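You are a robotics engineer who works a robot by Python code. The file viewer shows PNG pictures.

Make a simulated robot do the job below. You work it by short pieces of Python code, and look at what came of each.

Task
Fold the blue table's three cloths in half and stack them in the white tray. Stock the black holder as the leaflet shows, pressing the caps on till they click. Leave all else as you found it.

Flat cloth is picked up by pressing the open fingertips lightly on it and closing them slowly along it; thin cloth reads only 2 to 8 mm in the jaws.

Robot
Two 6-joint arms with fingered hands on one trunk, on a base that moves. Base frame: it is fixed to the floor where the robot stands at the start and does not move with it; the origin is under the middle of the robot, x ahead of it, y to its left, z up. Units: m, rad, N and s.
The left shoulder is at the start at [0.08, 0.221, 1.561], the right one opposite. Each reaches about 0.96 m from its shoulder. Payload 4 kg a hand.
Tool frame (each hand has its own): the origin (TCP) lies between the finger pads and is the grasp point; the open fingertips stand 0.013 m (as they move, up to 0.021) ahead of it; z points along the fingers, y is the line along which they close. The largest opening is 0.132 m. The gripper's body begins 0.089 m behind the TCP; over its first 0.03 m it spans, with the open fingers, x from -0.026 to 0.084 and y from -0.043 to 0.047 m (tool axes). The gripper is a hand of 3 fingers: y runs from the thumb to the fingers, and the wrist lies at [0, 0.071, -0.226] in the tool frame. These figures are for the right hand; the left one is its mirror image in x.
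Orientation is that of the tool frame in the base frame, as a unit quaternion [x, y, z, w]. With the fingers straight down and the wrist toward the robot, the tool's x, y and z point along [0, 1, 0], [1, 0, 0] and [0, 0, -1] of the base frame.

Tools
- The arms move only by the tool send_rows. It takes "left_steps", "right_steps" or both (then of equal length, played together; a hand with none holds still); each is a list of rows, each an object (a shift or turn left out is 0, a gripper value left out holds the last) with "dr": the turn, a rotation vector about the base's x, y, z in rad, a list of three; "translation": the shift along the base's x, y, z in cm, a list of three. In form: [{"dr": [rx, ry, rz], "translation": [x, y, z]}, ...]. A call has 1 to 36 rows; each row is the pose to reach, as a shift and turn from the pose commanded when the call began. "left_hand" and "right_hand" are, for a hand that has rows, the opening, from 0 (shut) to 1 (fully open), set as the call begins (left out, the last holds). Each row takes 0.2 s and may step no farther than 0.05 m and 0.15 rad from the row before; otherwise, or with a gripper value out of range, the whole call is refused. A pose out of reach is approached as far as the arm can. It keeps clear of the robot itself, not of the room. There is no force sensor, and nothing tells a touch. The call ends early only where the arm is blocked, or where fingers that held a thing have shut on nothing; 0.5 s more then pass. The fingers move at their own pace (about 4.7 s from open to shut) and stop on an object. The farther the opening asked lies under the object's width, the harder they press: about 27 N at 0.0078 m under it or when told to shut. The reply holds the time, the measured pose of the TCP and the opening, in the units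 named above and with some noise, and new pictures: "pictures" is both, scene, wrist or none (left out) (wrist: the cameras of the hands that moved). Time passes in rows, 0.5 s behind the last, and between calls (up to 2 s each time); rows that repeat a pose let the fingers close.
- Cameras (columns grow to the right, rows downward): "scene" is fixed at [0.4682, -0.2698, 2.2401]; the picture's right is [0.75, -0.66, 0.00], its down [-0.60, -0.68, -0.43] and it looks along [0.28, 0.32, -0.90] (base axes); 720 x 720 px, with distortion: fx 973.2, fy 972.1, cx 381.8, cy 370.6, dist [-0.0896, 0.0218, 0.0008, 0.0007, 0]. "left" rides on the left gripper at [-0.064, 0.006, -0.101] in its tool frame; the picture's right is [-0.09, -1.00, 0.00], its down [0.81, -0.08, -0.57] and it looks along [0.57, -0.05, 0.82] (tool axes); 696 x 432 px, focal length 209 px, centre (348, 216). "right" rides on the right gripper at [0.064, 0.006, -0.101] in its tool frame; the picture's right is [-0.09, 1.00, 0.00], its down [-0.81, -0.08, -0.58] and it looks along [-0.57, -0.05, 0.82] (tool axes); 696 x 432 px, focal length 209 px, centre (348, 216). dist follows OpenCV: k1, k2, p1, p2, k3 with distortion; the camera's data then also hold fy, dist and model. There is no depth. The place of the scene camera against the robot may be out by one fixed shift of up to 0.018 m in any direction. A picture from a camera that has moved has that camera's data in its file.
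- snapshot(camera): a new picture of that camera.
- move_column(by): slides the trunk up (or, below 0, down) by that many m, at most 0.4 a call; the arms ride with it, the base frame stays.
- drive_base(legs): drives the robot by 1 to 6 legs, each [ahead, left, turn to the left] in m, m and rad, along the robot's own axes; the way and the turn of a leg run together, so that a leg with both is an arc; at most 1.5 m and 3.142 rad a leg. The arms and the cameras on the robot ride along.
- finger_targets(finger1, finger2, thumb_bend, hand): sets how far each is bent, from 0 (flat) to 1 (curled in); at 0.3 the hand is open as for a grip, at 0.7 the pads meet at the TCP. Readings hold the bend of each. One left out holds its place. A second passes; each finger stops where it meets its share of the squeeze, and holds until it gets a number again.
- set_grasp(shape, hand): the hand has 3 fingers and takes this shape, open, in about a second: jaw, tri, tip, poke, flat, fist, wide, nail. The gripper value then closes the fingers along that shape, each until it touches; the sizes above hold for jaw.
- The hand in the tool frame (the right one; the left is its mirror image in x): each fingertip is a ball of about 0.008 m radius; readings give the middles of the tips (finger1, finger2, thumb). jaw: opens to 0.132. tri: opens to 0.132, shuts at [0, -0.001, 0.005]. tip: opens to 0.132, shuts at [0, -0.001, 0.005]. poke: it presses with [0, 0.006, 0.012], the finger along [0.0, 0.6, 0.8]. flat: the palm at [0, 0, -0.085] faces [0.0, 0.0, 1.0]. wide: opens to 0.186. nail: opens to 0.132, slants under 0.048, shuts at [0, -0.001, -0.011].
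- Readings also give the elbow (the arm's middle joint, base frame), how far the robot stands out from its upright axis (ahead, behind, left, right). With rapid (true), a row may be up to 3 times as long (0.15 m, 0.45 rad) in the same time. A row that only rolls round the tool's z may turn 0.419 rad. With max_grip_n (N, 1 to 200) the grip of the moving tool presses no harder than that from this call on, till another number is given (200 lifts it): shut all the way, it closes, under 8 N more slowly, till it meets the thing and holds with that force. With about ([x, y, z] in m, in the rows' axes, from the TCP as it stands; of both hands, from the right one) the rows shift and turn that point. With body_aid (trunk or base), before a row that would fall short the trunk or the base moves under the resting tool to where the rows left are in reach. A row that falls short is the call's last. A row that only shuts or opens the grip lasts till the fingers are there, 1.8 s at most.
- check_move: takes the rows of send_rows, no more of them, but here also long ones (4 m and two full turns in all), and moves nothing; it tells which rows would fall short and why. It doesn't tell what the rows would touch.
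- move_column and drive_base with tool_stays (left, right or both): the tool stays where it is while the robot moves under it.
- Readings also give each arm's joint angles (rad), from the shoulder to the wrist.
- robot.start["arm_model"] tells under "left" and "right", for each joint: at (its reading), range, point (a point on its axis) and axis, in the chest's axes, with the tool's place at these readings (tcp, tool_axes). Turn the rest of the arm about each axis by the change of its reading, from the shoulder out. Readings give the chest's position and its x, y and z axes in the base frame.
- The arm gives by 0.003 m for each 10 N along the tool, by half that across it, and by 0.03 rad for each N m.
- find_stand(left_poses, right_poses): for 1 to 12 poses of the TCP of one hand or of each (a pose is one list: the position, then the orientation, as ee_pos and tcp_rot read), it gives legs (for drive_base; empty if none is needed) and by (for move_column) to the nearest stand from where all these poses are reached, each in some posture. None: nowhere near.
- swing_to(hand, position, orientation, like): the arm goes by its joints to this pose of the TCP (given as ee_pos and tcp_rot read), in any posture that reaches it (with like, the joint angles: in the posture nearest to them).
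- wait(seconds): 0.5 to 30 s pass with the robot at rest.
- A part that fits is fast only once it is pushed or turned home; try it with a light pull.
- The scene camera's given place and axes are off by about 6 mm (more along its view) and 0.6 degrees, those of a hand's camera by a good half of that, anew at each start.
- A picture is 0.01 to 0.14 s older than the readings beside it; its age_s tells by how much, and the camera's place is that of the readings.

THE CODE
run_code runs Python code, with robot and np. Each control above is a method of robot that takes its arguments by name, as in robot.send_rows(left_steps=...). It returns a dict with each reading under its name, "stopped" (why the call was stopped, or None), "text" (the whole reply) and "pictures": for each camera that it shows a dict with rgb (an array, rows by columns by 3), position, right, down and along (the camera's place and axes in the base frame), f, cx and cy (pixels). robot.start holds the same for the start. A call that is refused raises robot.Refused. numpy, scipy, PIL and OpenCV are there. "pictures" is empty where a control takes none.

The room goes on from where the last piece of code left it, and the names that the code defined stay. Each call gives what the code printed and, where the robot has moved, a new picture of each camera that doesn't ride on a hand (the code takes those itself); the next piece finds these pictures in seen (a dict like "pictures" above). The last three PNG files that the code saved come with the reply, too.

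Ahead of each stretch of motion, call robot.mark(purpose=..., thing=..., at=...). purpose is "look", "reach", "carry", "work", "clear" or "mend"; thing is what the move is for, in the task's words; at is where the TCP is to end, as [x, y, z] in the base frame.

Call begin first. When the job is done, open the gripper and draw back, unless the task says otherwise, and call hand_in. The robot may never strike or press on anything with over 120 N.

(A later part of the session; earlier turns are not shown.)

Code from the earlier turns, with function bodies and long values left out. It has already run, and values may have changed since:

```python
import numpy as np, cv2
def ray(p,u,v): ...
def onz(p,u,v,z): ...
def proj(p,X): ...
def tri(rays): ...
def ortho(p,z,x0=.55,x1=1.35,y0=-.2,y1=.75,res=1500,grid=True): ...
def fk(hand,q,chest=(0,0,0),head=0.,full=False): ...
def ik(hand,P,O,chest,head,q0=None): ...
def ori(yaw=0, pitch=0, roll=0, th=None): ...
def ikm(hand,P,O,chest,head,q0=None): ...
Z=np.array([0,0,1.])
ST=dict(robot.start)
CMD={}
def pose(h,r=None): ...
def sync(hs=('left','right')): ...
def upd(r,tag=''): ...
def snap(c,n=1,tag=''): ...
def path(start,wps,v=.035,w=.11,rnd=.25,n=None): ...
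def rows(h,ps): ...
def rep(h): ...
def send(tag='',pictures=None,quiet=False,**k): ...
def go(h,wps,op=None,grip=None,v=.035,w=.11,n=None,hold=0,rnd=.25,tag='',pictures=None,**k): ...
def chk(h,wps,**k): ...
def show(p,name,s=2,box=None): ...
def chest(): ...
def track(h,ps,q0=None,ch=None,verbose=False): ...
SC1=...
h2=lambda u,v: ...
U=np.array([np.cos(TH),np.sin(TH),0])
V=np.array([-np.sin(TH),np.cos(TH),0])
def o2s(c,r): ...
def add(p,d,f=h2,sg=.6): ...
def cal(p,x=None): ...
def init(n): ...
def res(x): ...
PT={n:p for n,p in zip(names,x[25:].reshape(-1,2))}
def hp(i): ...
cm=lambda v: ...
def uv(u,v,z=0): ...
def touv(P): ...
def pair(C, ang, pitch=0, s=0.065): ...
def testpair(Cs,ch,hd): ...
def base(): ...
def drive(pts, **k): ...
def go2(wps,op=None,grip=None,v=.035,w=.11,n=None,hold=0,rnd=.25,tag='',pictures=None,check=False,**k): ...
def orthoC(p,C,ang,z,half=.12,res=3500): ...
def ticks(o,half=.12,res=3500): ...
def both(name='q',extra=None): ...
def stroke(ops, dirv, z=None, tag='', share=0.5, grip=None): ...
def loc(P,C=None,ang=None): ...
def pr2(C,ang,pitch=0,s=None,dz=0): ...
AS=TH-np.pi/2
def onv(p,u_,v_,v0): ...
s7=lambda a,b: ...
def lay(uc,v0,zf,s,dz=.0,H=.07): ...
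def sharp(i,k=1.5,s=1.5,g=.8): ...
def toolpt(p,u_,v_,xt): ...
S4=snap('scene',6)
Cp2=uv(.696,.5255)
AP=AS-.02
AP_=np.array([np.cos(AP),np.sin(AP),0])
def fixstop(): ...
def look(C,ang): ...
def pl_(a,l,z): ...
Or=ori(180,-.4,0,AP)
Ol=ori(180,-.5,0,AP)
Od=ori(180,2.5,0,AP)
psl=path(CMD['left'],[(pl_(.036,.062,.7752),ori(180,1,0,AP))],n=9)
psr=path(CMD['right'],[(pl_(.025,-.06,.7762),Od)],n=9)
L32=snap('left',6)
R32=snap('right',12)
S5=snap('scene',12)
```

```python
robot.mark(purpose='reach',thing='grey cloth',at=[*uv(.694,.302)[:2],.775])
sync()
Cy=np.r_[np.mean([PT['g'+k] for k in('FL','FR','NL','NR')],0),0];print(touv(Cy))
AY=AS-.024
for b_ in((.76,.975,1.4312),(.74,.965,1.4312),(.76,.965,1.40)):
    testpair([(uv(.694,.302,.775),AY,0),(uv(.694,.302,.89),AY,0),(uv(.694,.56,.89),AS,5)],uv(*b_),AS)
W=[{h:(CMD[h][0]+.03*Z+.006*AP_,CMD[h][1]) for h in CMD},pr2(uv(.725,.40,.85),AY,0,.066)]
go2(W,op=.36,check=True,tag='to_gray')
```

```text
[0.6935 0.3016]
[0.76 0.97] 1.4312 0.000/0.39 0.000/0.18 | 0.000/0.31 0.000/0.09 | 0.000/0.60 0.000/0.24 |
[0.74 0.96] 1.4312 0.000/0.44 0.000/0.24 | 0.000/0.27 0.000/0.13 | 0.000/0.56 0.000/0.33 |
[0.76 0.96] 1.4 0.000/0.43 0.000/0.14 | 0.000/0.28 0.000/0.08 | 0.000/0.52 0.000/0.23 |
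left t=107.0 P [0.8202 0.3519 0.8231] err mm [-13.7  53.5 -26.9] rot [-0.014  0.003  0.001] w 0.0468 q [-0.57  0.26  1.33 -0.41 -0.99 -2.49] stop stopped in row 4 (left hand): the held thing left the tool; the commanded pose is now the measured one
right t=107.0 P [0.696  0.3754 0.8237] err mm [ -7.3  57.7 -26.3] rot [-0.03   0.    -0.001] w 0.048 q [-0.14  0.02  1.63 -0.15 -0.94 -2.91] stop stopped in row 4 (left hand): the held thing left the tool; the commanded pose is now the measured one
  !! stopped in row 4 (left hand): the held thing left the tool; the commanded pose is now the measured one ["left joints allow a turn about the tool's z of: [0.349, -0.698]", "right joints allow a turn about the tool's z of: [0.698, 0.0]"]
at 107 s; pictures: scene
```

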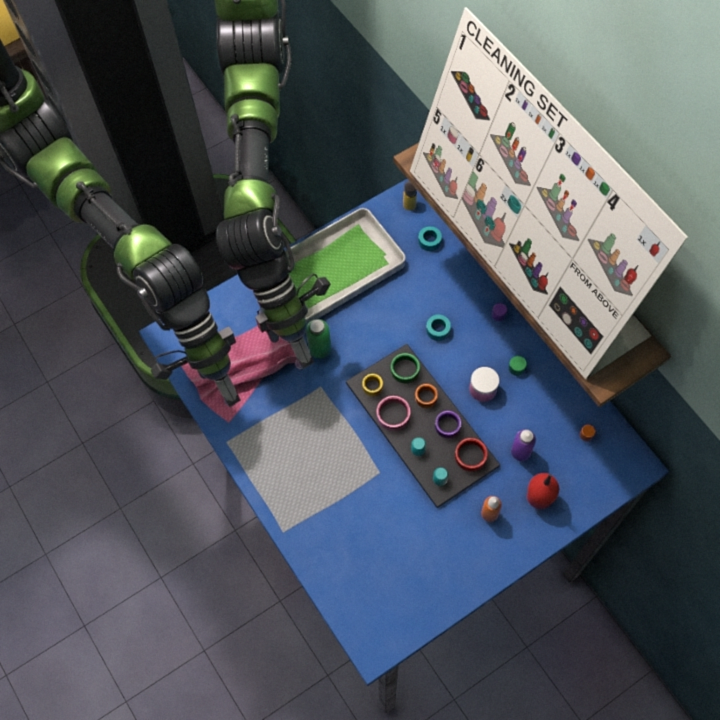

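```python
sync()
S6=snap('scene',4);a=snap('left',2);show(a,'l')
show(np.hstack([S4['rgb'][300:380,280:350],S6['rgb'][300:380,280:350]]),'s',8)
# sphere model of a hand in its tool frame
def handS(h,wd):
    g=[0,.023,.049,.068,.089,.132]
    tip=np.array([.008+wd/2,.005]);dip=np.array([np.interp(wd,g,[.024,.037,.046,.055,.0603,.0674]),np.interp(wd,g,[-.011,-.012,-.015,-.015,-.018,-.022])])
    pip=np.array([np.interp(wd,g,[.0386,.048,.052,.058,.058,.056]),np.interp(wd,g,[-.0426,-.045,-.048,-.05,-.052,-.0536])]);mcp=np.array([.026,-.097])
    S=[]
    for x_,sg in((.012,1),(-.012,1),(0,-1)):
        for (p,q,r0,r1,n) in((tip,dip,.008,.009,3),(dip,pip,.009,.011,4),(pip,mcp,.011,.012,5)):
            for t in np.linspace(0,1,n,endpoint=False):
                c=p+(q-p)*t;S.append([x_,sg*c[0],c[1],r0+(r1-r0)*t+(.001 if sg<0 else 0)])
    m=1 if h=='right' else -1
    S+=[[0,.018,-.115,.028],[0,-.016,-.115,.028],[0,0,-.135,.038],[0,.025,-.168,.04],[0,.05,-.2,.044],[0,.071,-.226,.058],[m*.066,.006,-.106,.02],[m*.045,.006,-.125,.018],[-m*.035,.01,-.14,.014]]
    return np.array(S)
OBJ={} # name: (xy, radius, z0, z1)
def setobj(n,P,r,z1,z0=.76): OBJ[n]=(np.array(P[:2],float),r,z0,z1)
c1=cal(SC1)
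for n,(u_,v_),zt,r_ in[('gbottle',(317,325.5),.855,.019),('pbottle',(527,436.5),.845,.016),('obottle',(494,502),.83,.014),('blower',(548,478),.87,.027),('jar',(485,380),.80,.025),('vial',(410,186),.82,.012),('ring1',(439,325),.777,.021),('ring2',(430,236),.777,.021),('pcap',(499.5,310),.78,.013),('gcap',(518,363.5),.78,.015),('ocap',(588,431),.78,.012)]:
    setobj(n,onz(c1,u_,v_,zt),r_,zt);print(n,touv(OBJ[n][0]))
BOX={'shelf':((1.038,1.18),(.05,.55),(.992,1.012)),'leaflet':((1.04,1.18),(.085,.515),(1.0,1.31)),'wall':((1.175,1.4),(-1,2),(0,2)),'holder':((.822,.946),(.11,.37),(.76,.795)),'tray':((.808,1.034),(.492,.628),(.76,.787))}
def clear(h,ps,wd,skip=(),thr=.012,q0=None):
    S=handS(h,wd);res={}
    for i,(P,O) in enumerate(ps):
        X=S[:,:3]@O.T+P;r=S[:,3]
        for n,(c,R_,z0,z1) in OBJ.items():
            if n in skip: continue
            dr=np.linalg.norm(X[:,:2]-c,axis=1)-R_;dz=np.maximum(X[:,2]-z1,z0-X[:,2])
            d=np.where((dr>0)&(dz>0),np.hypot(dr,dz),np.maximum(dr,dz))-r;k=d.argmin()
            if d[k]<res.get(n,(9,))[0]: res[n]=(round(float(d[k]),4),i,int(k))
        T=np.stack([X@U,X@V,X[:,2]],1)
        for n,b in BOX.items():
            if n in skip: continue
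            b=np.array(b);e=np.maximum(b[:,0]-T,T-b[:,1]);d=np.where(e.max(1)>0,np.linalg.norm(np.maximum(e,0),axis=1),e.max(1))-r;k=d.argmin()
            if d[k]<res.get(n,(9,))[0]: res[n]=(round(float(d[k]),4),i,int(k))
        d=X[:,2]-r-.7612;k=d.argmin()
        if 'table' not in skip and d[k]<res.get('table',(9,))[0]: res['table']=(round(float(d[k]),4),i,int(k))
    out={n:v for n,v in res.items() if v[0]<thr};print(h,'clearance',out);return out
def dense(h,wps,**k): return [CMD[h]]+path(CMD[h],wps,n=40,**k)
clear('left',[CMD['left']],.047)
W=[pr2(uv(.694,.40,.85),AY,0,.066)]
for h in('left','right'): clear(h,dense(h,[w[h] for w in W]),.047)
```

```text
gbottle [0.8206 0.4426]
pbottle [0.982  0.1074]
obottle [0.8824 0.0565]
blower [0.959  0.0332]
jar [1.0013 0.2321]
vial [1.1105 0.5963]
ring1 [1.0065 0.3633]
ring2 [1.0964 0.514 ]
pcap [1.106  0.3272]
gcap [1.0706 0.2309]
ocap [1.0899 0.0734]
left clearance {}
left clearance {}
right clearance {}
at 107 s; pictures: l.png, s.png
```

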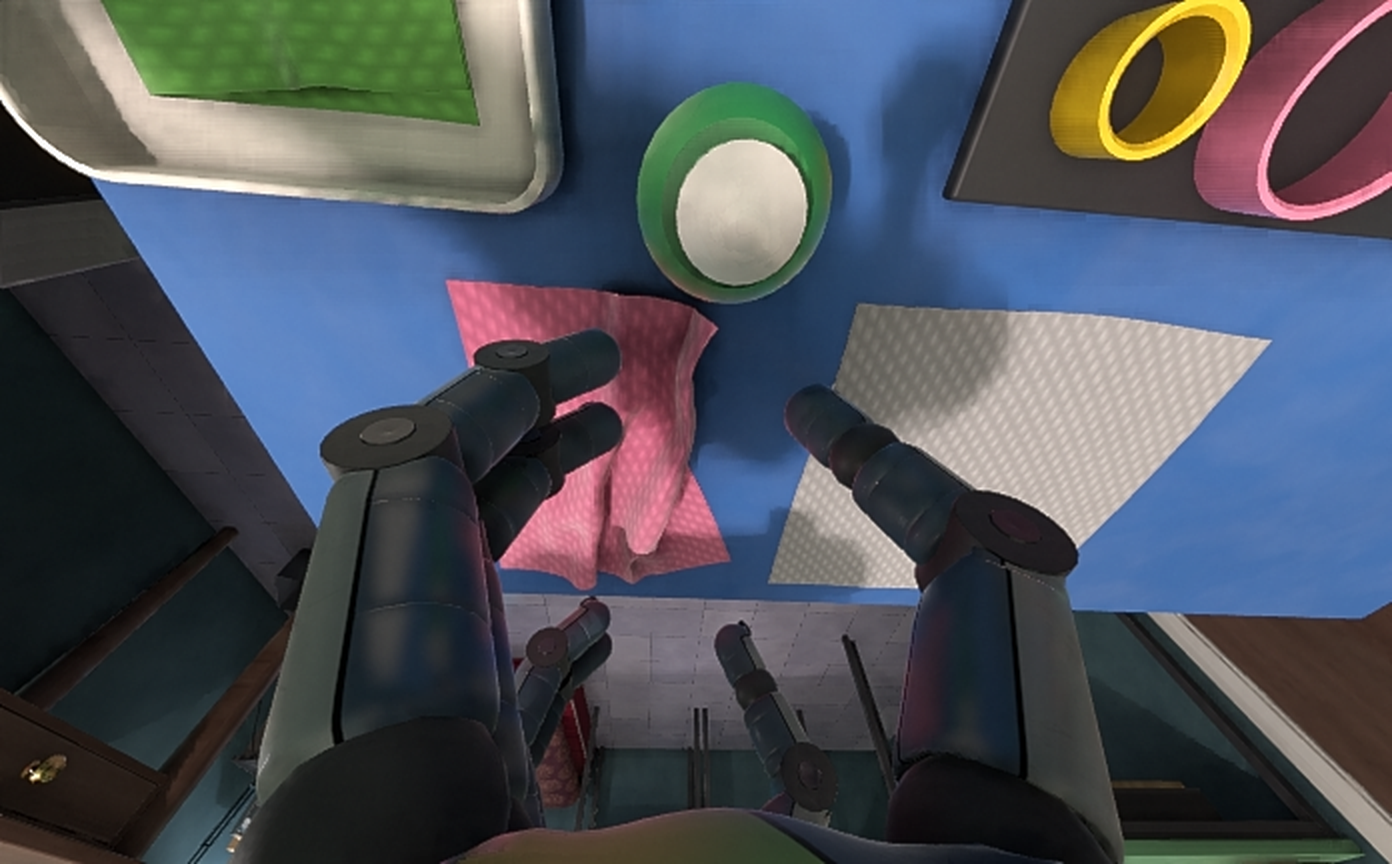

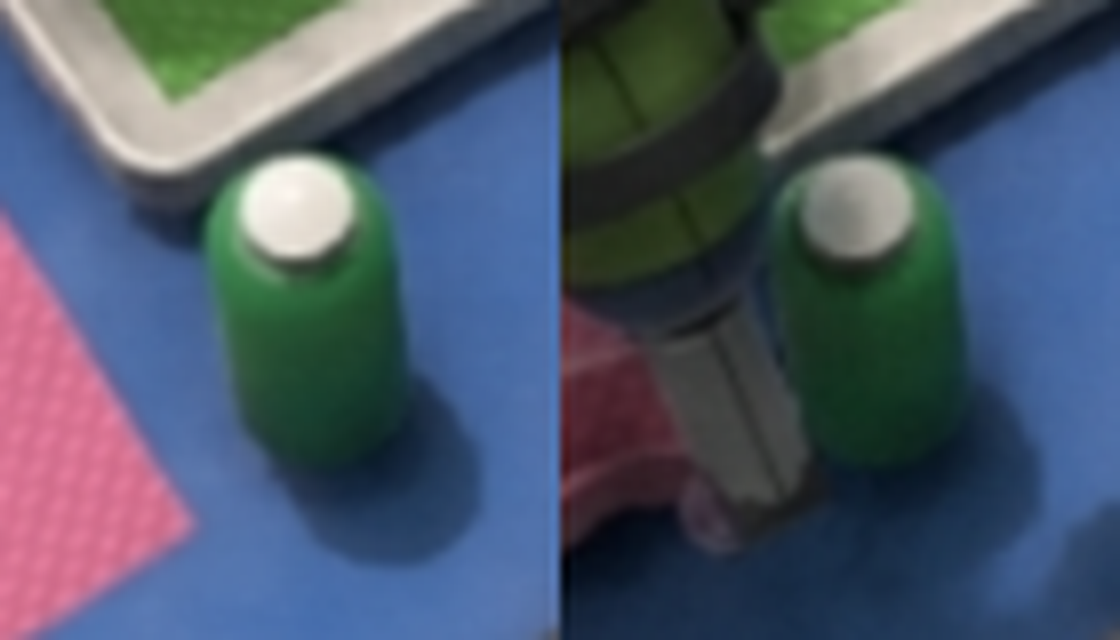

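```python
drive([(uv(.755,.97),AS)])
Cy=uv(.6945,.3005)
AY_=np.array([np.cos(AY),np.sin(AY),0]);LY=np.array([-np.sin(AY),np.cos(AY),0])
def py_(a,l,z): return Cy+a*AY_+l*LY+z*Z
OL=ori(180,-.6,0,AY);OR=ori(180,-.3,0,AY)
W=[{'left':(py_(-.015,.068,.815),OL),'right':(py_(-.015,-.068,.815),OR)},{'left':(py_(0,.068,.782),OL),'right':(py_(0,-.068,.782),OR)}]
for h in('left','right'): clear(h,dense(h,[w[h] for w in W]),.047)
r=go2(W,op=.36,v=.025,check=True,tag='gray_near')
L33,R33=look(Cy,AY)
```

```text
legs [[0.034, -0.048, -0.018]] -> [0.756  0.9712] -1.691988541189977 t 108.9 None
left clearance {'table': (0.0065, 40, 24)}
right clearance {'table': (0.0066, 40, 24)}
left t=111.3 P [0.7924 0.2029 0.7814] err mm [-1.  -0.2 -0.6] rot [-0.002  0.001  0.003] w 0.0468 q [-0.39  0.63  0.63 -0.39 -0.64 -2.53] stop None
right t=111.3 P [0.658  0.2225 0.7816] err mm [-0.9 -0.5 -0.4] rot [0.001 0.    0.001] w 0.048 q [-0.18  0.45  0.93 -0.2  -0.71 -2.84] stop None
left [0.0003 0.067 ] 0.7814 0.0468 [ 0.0324  0.0309 -0.033 ]
right [ 0.0006 -0.0688] 0.7816 0.048 [ 0.0319  0.0319 -0.0326]
at 111 s; pictures: scene, q.png, cmp2.png
```

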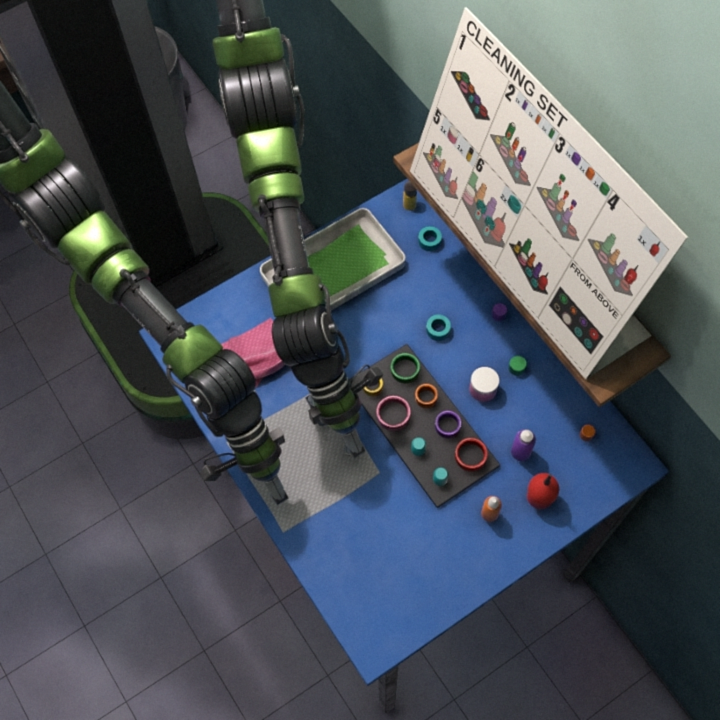

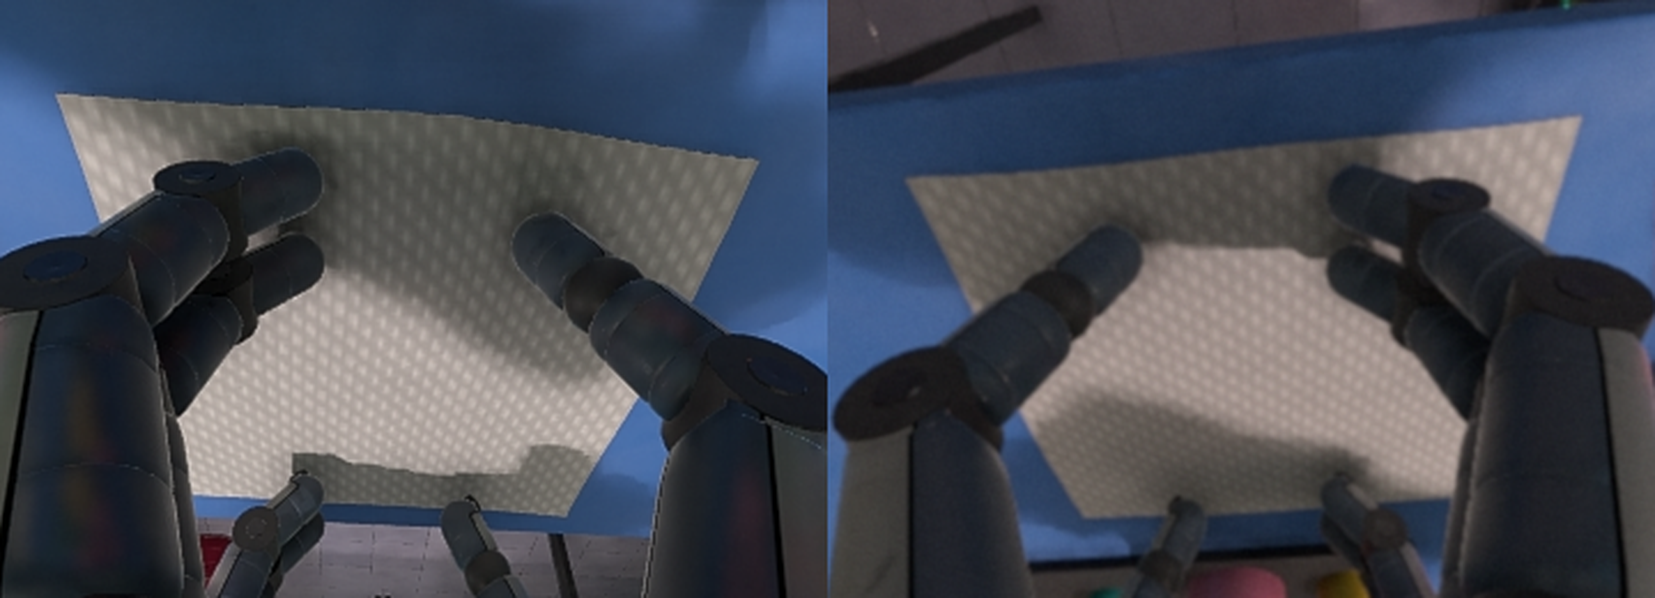

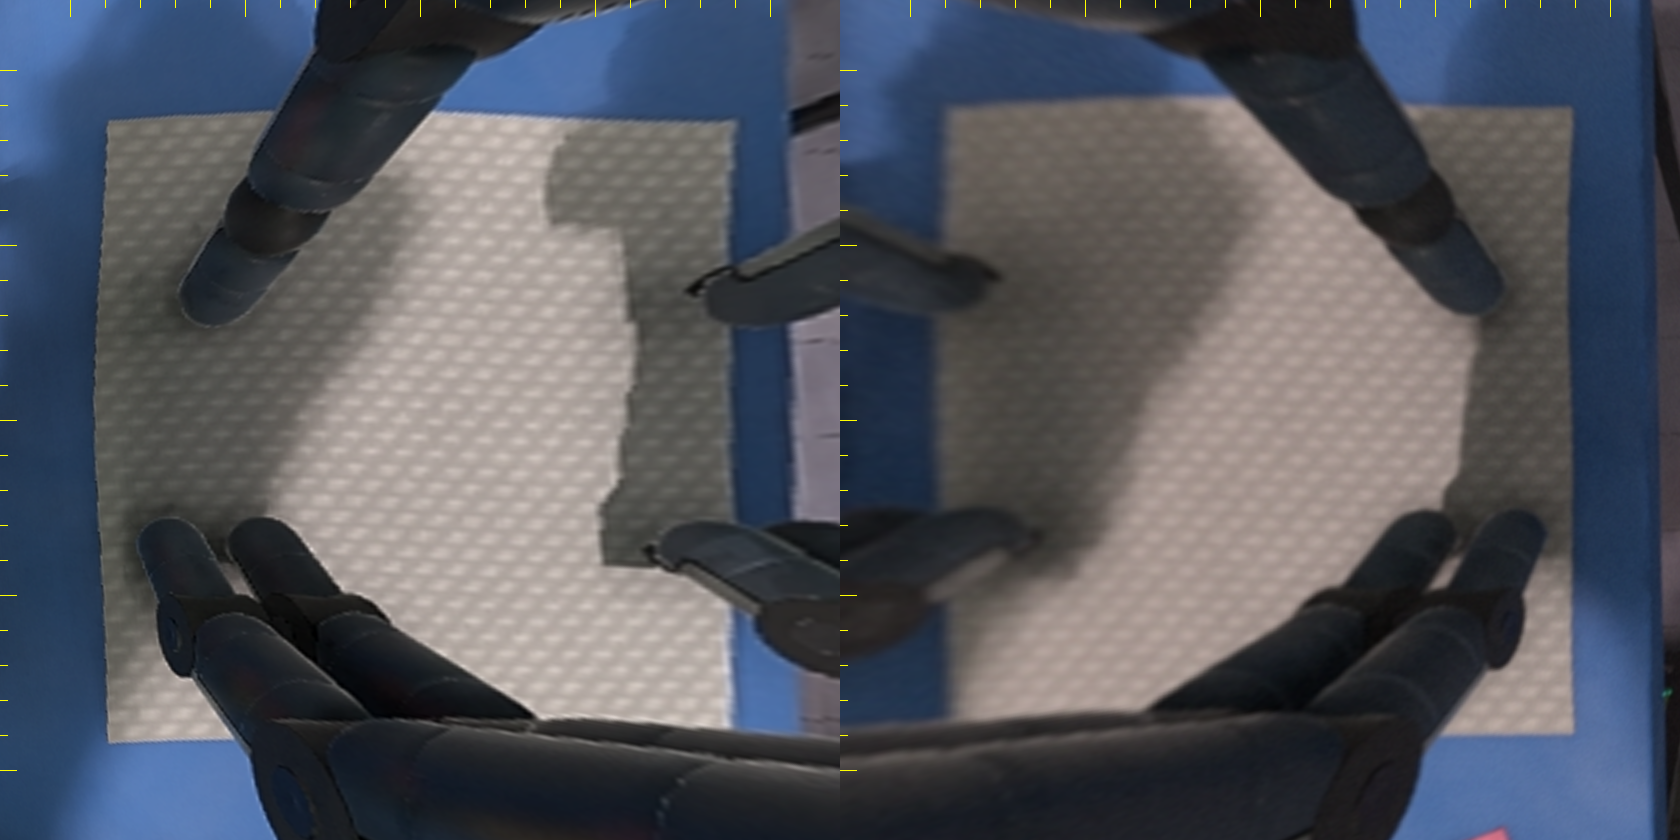

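```python
robot.mark(purpose='work',thing='grey cloth',at=[*Cy[:2],.774])
go2([{'left':(py_(-.002,.070,.7745),OL),'right':(py_(-.002,-.068,.7747),OR)}],n=3,tag='gray_touch')
t0=ST['clock']
go2([dict(CMD)],n=1,op=0,grip=4,tag='gray_close');fixstop()
L34,R34=look(Cy,AY)
```

```text
left t=112.2 P [0.7939 0.2035 0.7747] err mm [-1.8 -1.2  0.2] rot [-0.002  0.001  0.003] w 0.0472 q [-0.39  0.64  0.59 -0.41 -0.61 -2.52] stop None
right t=112.2 P [0.6587 0.2242 0.775 ] err mm [-0.4 -0.8  0.3] rot [-0.001  0.     0.001] w 0.048 q [-0.18  0.45  0.91 -0.21 -0.68 -2.83] stop None
left t=115.3 P [0.7948 0.2043 0.7741] err mm [-0.9 -0.4 -0.4] rot [-0.     0.001  0.003] w 0.0048 q [-0.39  0.64  0.59 -0.41 -0.61 -2.52] stop None
right t=115.3 P [0.6588 0.2241 0.7753] err mm [-0.3 -0.9  0.6] rot [-0.001  0.     0.001] w 0.0 q [-0.18  0.45  0.91 -0.2  -0.68 -2.83] stop None
left [-0.0014  0.0692] 0.7741 0.0048 [0.0252 0.0107 0.    ]
right [-0.0011 -0.0682] 0.7753 0.0 [ 0.0186  0.0046 -0.0033]
at 115 s; pictures: scene, q.png, cmp2.png
```

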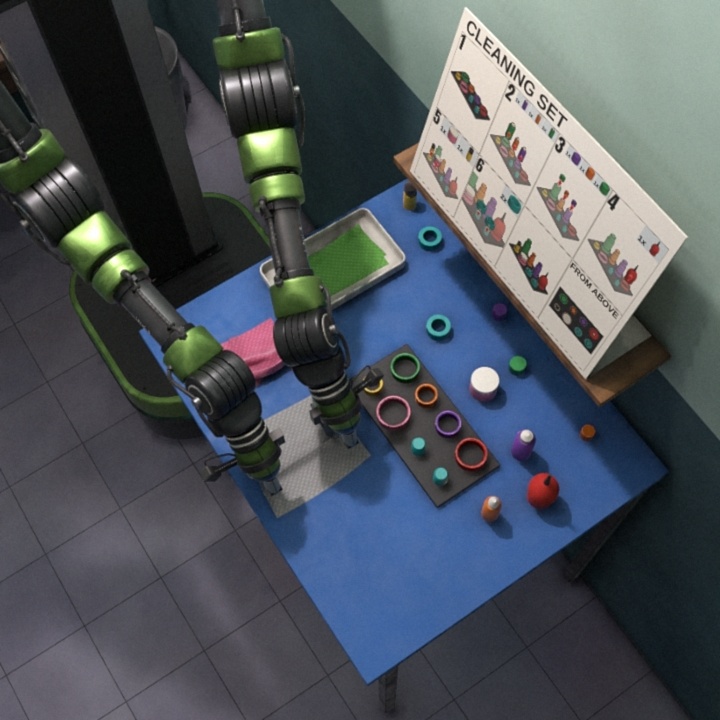

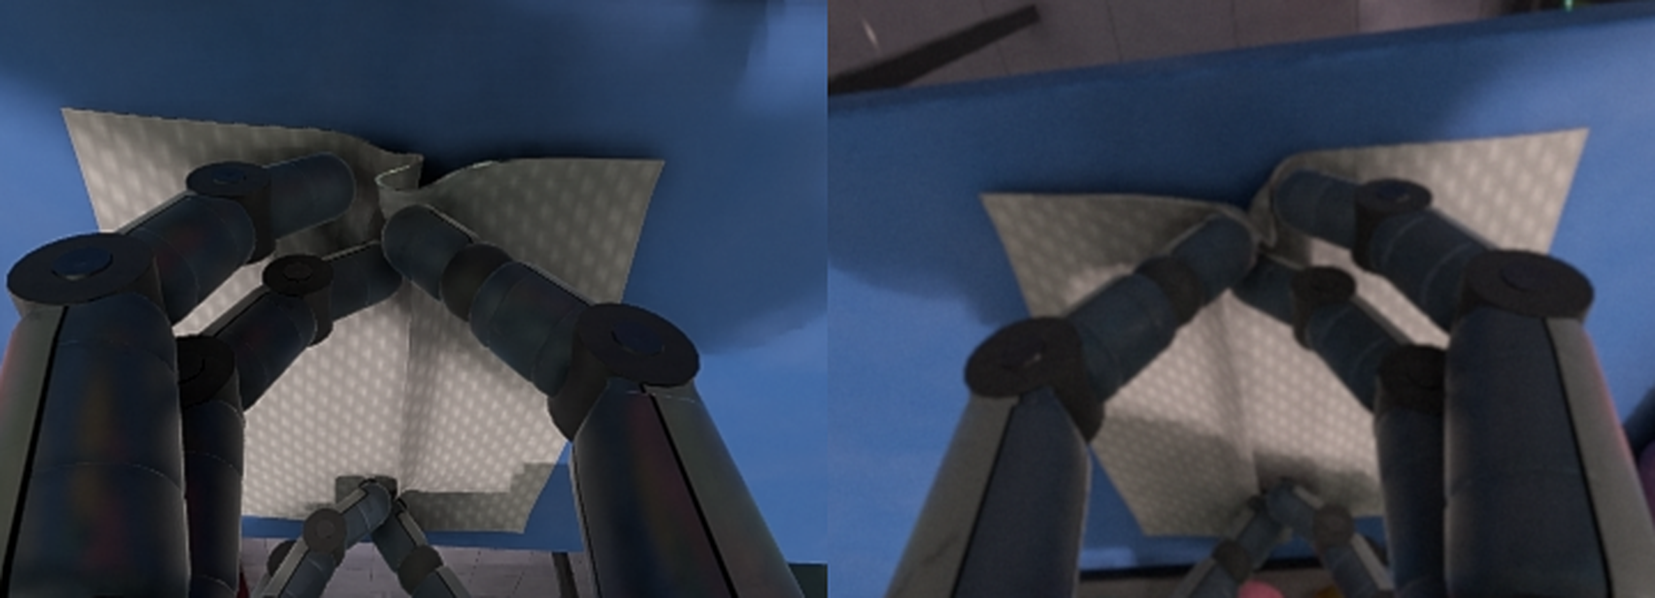

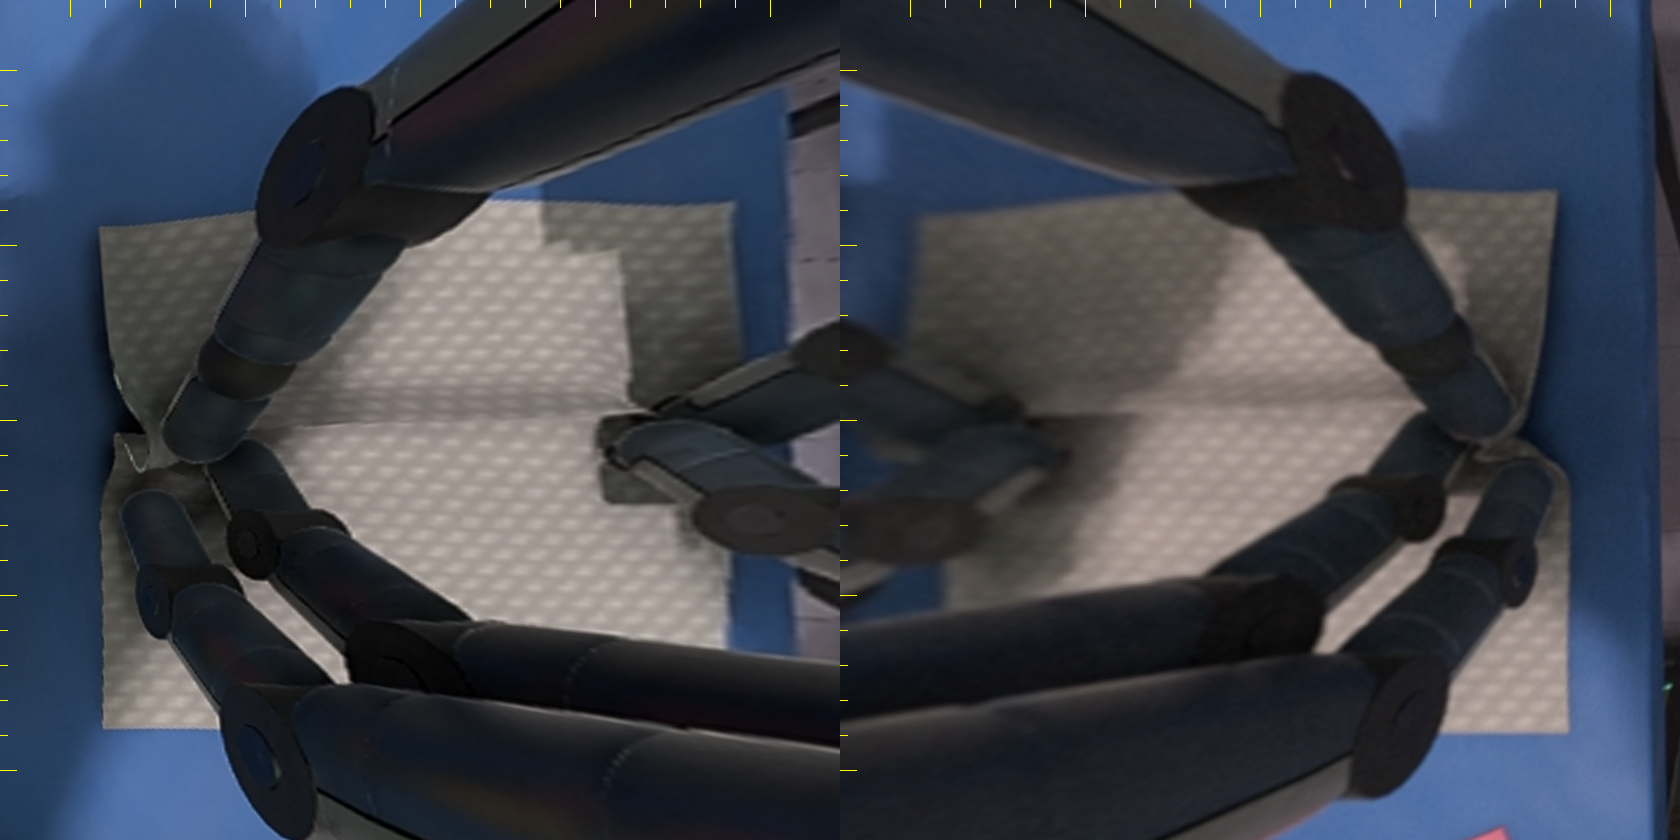

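```python
W=[{'left':(py_(-.003,.070,.779),OL),'right':(py_(-.002,-.068,.779),OR)},{'left':(py_(-.0145,.070,.779),OL),'right':(py_(-.0135,-.068,.779),OR)}]
go2(W,n=6,op=.21,hold=1,tag='gray_reset');fixstop()
if ST['stopped']: go2(W[1:],n=3,op=.21)
go2([{'left':(py_(-.0145,.070,.7745),OL),'right':(py_(-.0135,-.068,.7747),OR)}],n=2,tag='gray_touch2')
L35,R35=look(Cy,AY)
```

```text
left t=117.9 P [0.7969 0.2161 0.7789] err mm [-0.6 -1.  -0.1] rot [-0.004  0.001  0.003] w 0.0264 q [-0.39  0.56  0.74 -0.38 -0.68 -2.55] stop None
right t=117.9 P [0.66   0.2358 0.7788] err mm [-0.8 -0.5 -0.2] rot [0.001 0.    0.001] w 0.0284 q [-0.18  0.41  0.99 -0.2  -0.72 -2.83] stop None
left t=118.8 P [0.7959 0.2158 0.7765] err mm [-1.6 -1.3  2. ] rot [-0.006  0.003  0.005] w 0.0292 q [-0.39  0.57  0.72 -0.39 -0.66 -2.54] stop None
right t=118.8 P [0.6604 0.2356 0.7751] err mm [-0.4 -0.7  0.4] rot [0.001 0.    0.001] w 0.0288 q [-0.18  0.41  0.97 -0.2  -0.71 -2.83] stop None
left [-0.013   0.0686] 0.7765 0.0292 [ 0.0214  0.0214 -0.0246]
right [-0.0127 -0.0683] 0.7751 0.0288 [ 0.021   0.0219 -0.0229]
at 119 s; pictures: scene, q.png, cmp2.png
```

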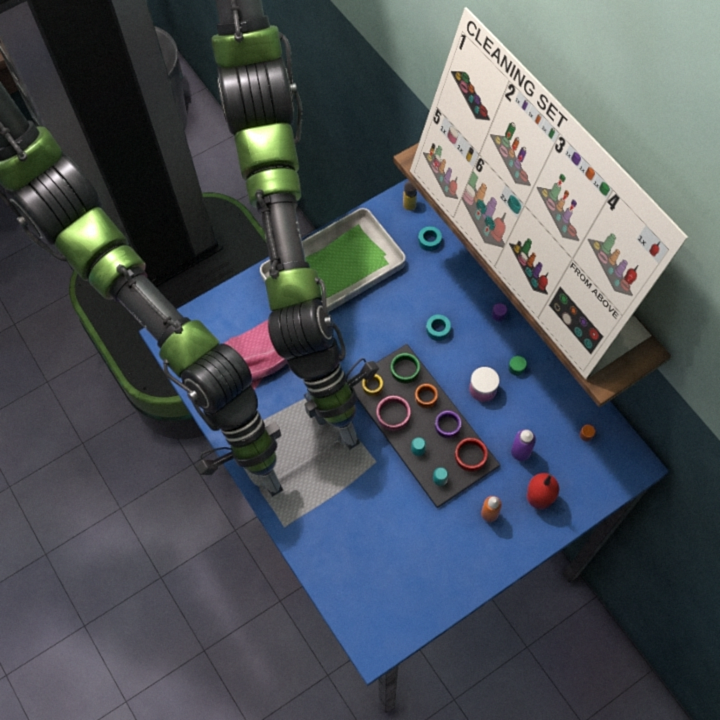

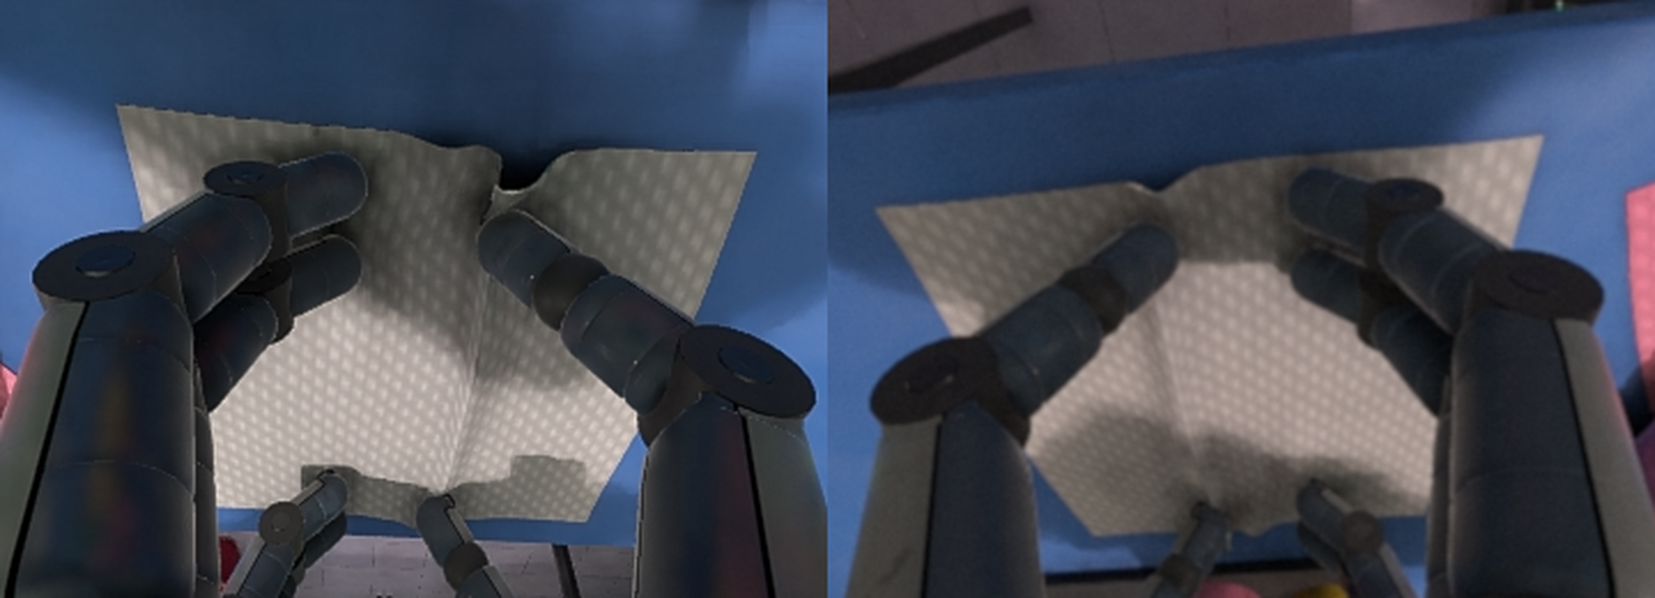

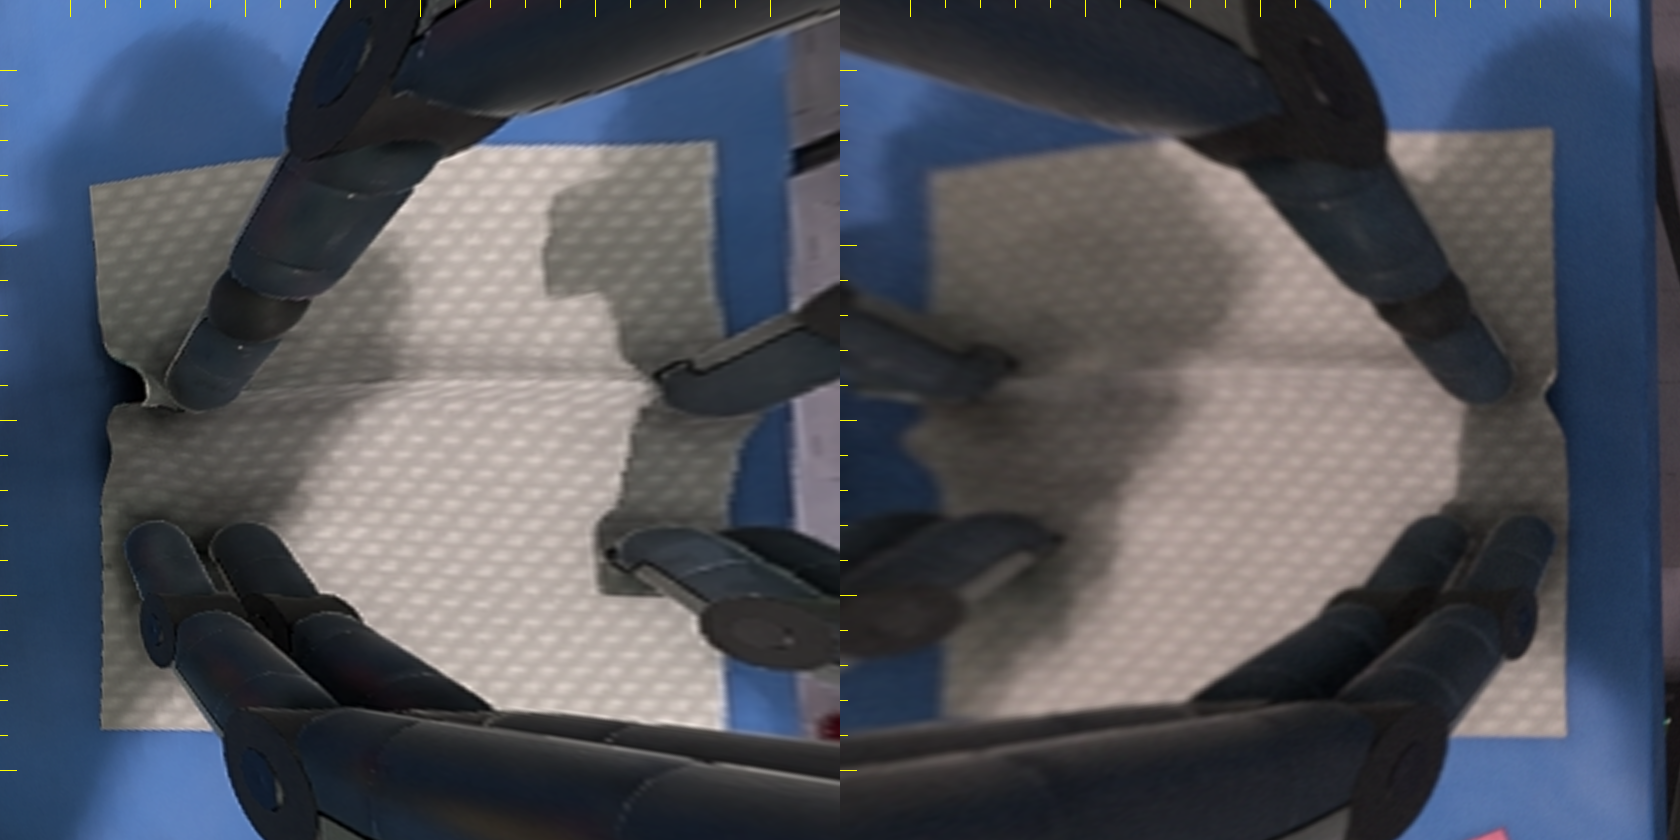

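```python
go2([{h:(CMD[h][0]+.011*Z,CMD[h][1]) for h in CMD}],n=2,tag='gray_up',quiet=True);fixstop()
aL,aR=-.0105,-.0075
psl=path(CMD['left'],[(py_(aL,.070,.785),OL),(py_(aL,.070,.7745),OL)],n=5);psr=path(CMD['right'],[(py_(aR,-.068,.785),OR),(py_(aR,-.068,.7747),OR)],n=5)
send('gray_touch3',left=psl,right=psr,left_hand=.29,right_hand=.32);fixstop()
L36,R36=look(Cy,AY)
```

```text
left t=121.0 P [0.796  0.2123 0.775 ] err mm [-0.9 -0.9  0.5] rot [-0.002  0.001  0.003] w 0.0376 q [-0.39  0.59  0.68 -0.39 -0.65 -2.54] stop None
right t=121.0 P [0.6592 0.2301 0.7751] err mm [-0.8 -0.3  0.4] rot [0.001 0.    0.001] w 0.0424 q [-0.18  0.43  0.94 -0.2  -0.7  -2.83] stop None
left [-0.0095  0.0692] 0.775 0.0376 [ 0.0269  0.0264 -0.0283]
right [-0.0071 -0.0687] 0.7751 0.0424 [ 0.0287  0.029  -0.0301]
at 121 s; pictures: scene, q.png, cmp2.png
```

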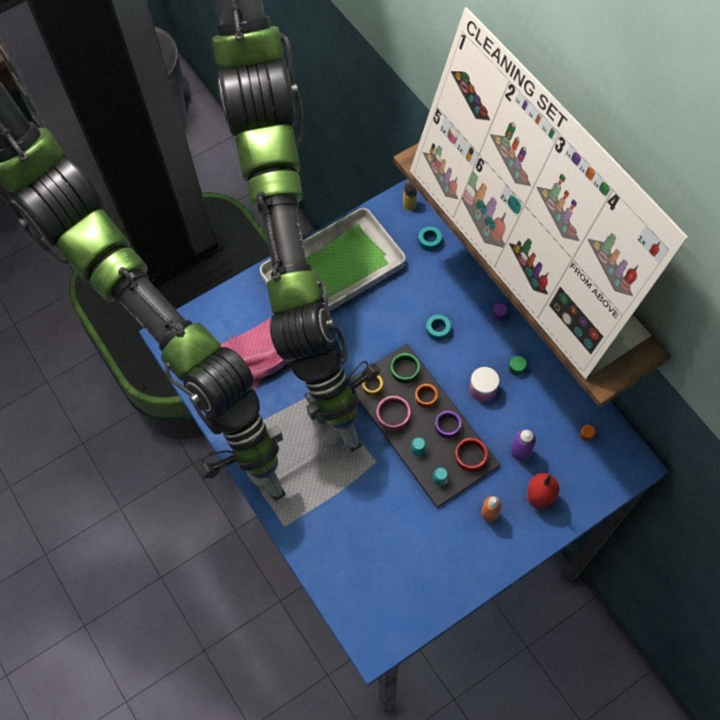

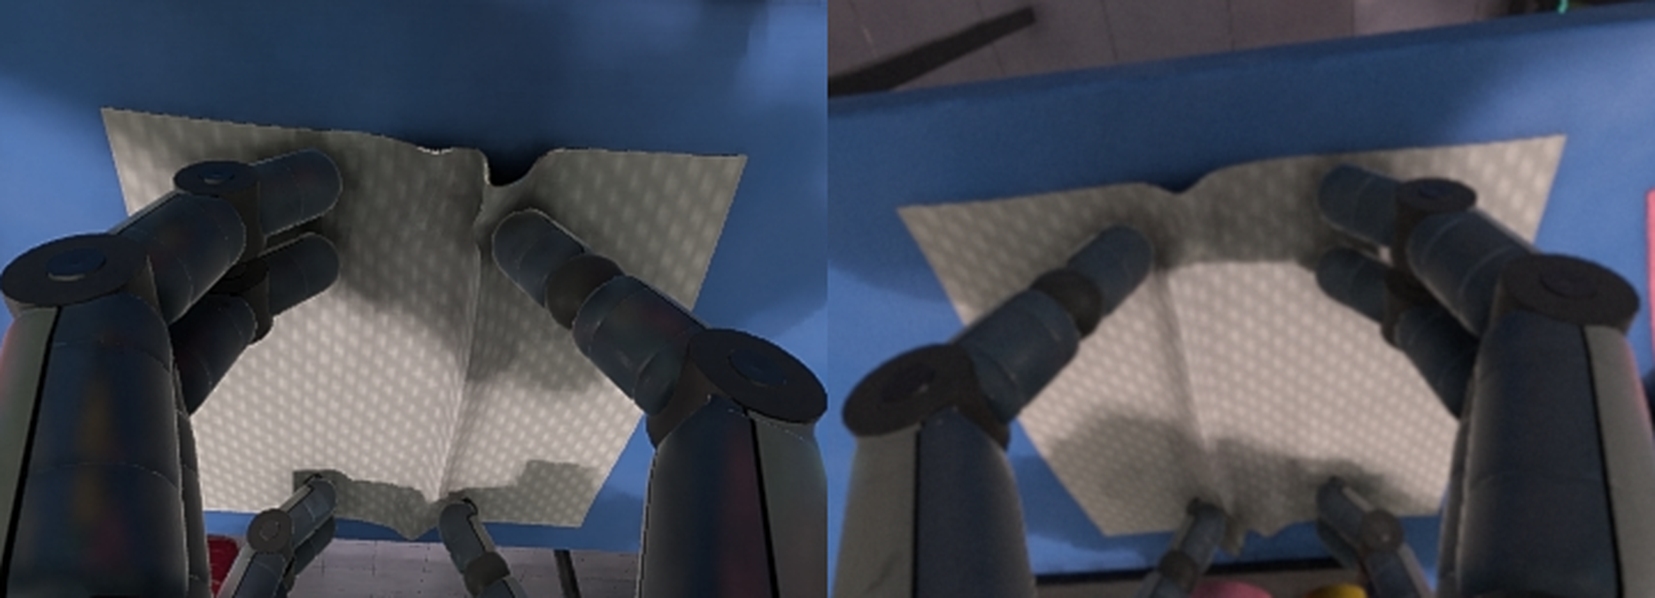

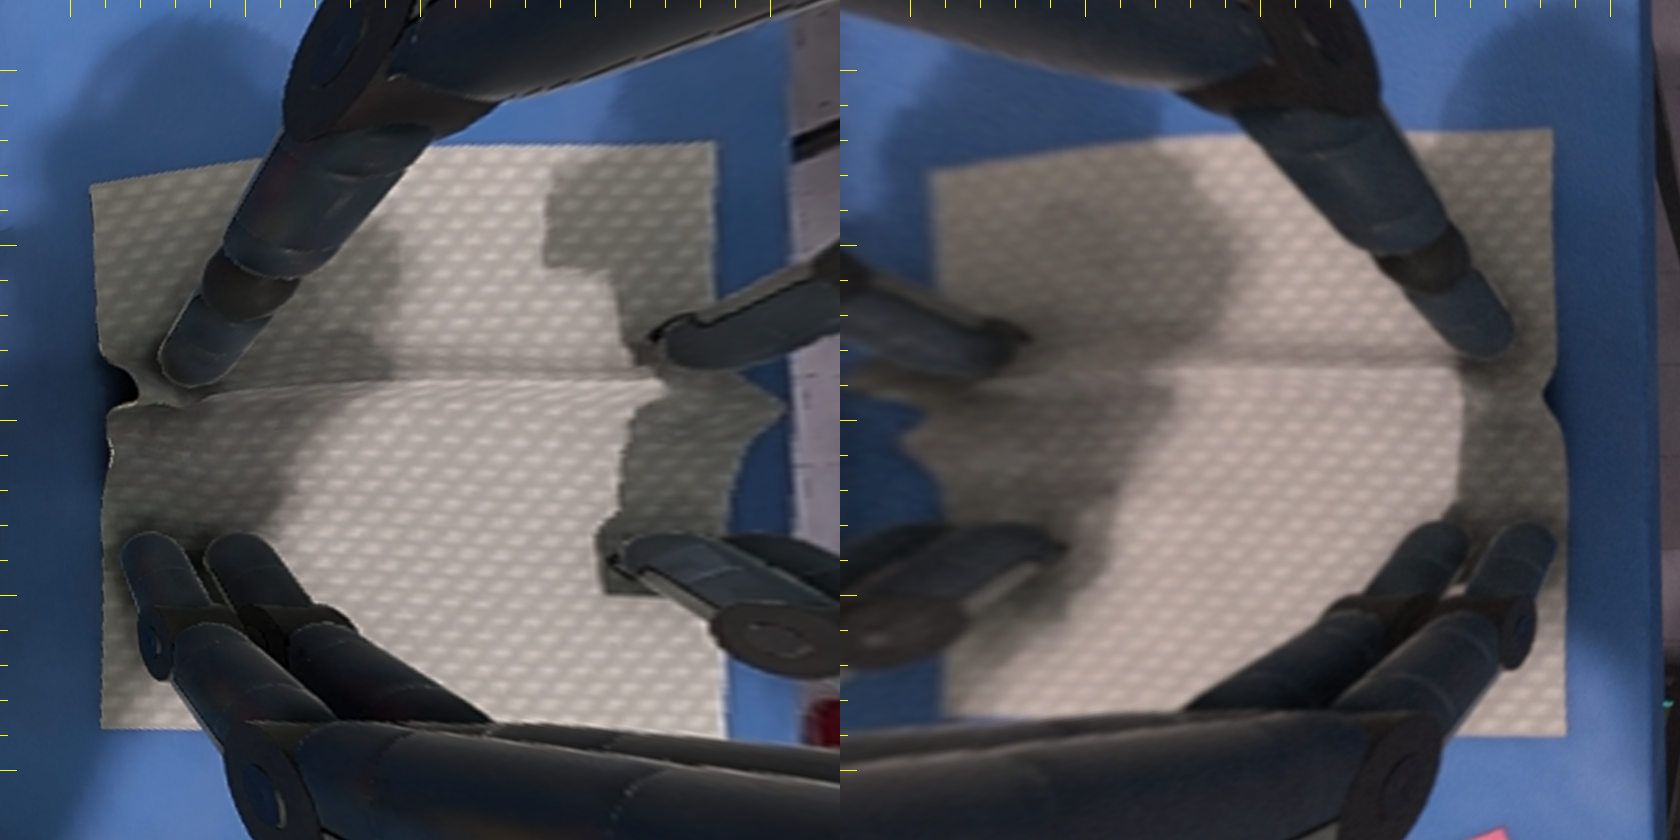

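```python
def glide(tag,ops,n,d,grip=4):
    k={}
    for h,wd in ops.items():
        P,O=CMD[h];k[h]=[(P-d[h]*(i+1)/n,O) for i in range(n)];k[h+'_hand']=wd/.132
    r=send(tag,max_grip_n=grip,**k)
    if r['stopped']: sync([h for h in ops if h+' hand' in r['stopped']])
glide('gray_g1',{'left':.020,'right':.023},4,{'left':.0095*AY_,'right':.010*AY_})
L37,R37=look(Cy,AY)
```

```text
left t=122.4 P [0.7982 0.2217 0.7741] err mm [-0.1 -0.9 -0.4] rot [-0.002  0.001  0.003] w 0.0188 q [-0.4   0.55  0.76 -0.38 -0.68 -2.55] stop None
right t=122.4 P [0.6612 0.2399 0.7745] err mm [-0.2 -0.4 -0.2] rot [-0.001  0.     0.001] w 0.0232 q [-0.18  0.4   1.   -0.2  -0.72 -2.83] stop None
left [-0.0191  0.07  ] 0.7741 0.0188 [ 0.0159  0.0158 -0.0153]
right [-0.0171 -0.0682] 0.7745 0.0232 [ 0.0194  0.0169 -0.0171]
at 122 s; pictures: scene, q.png, cmp2.png
```

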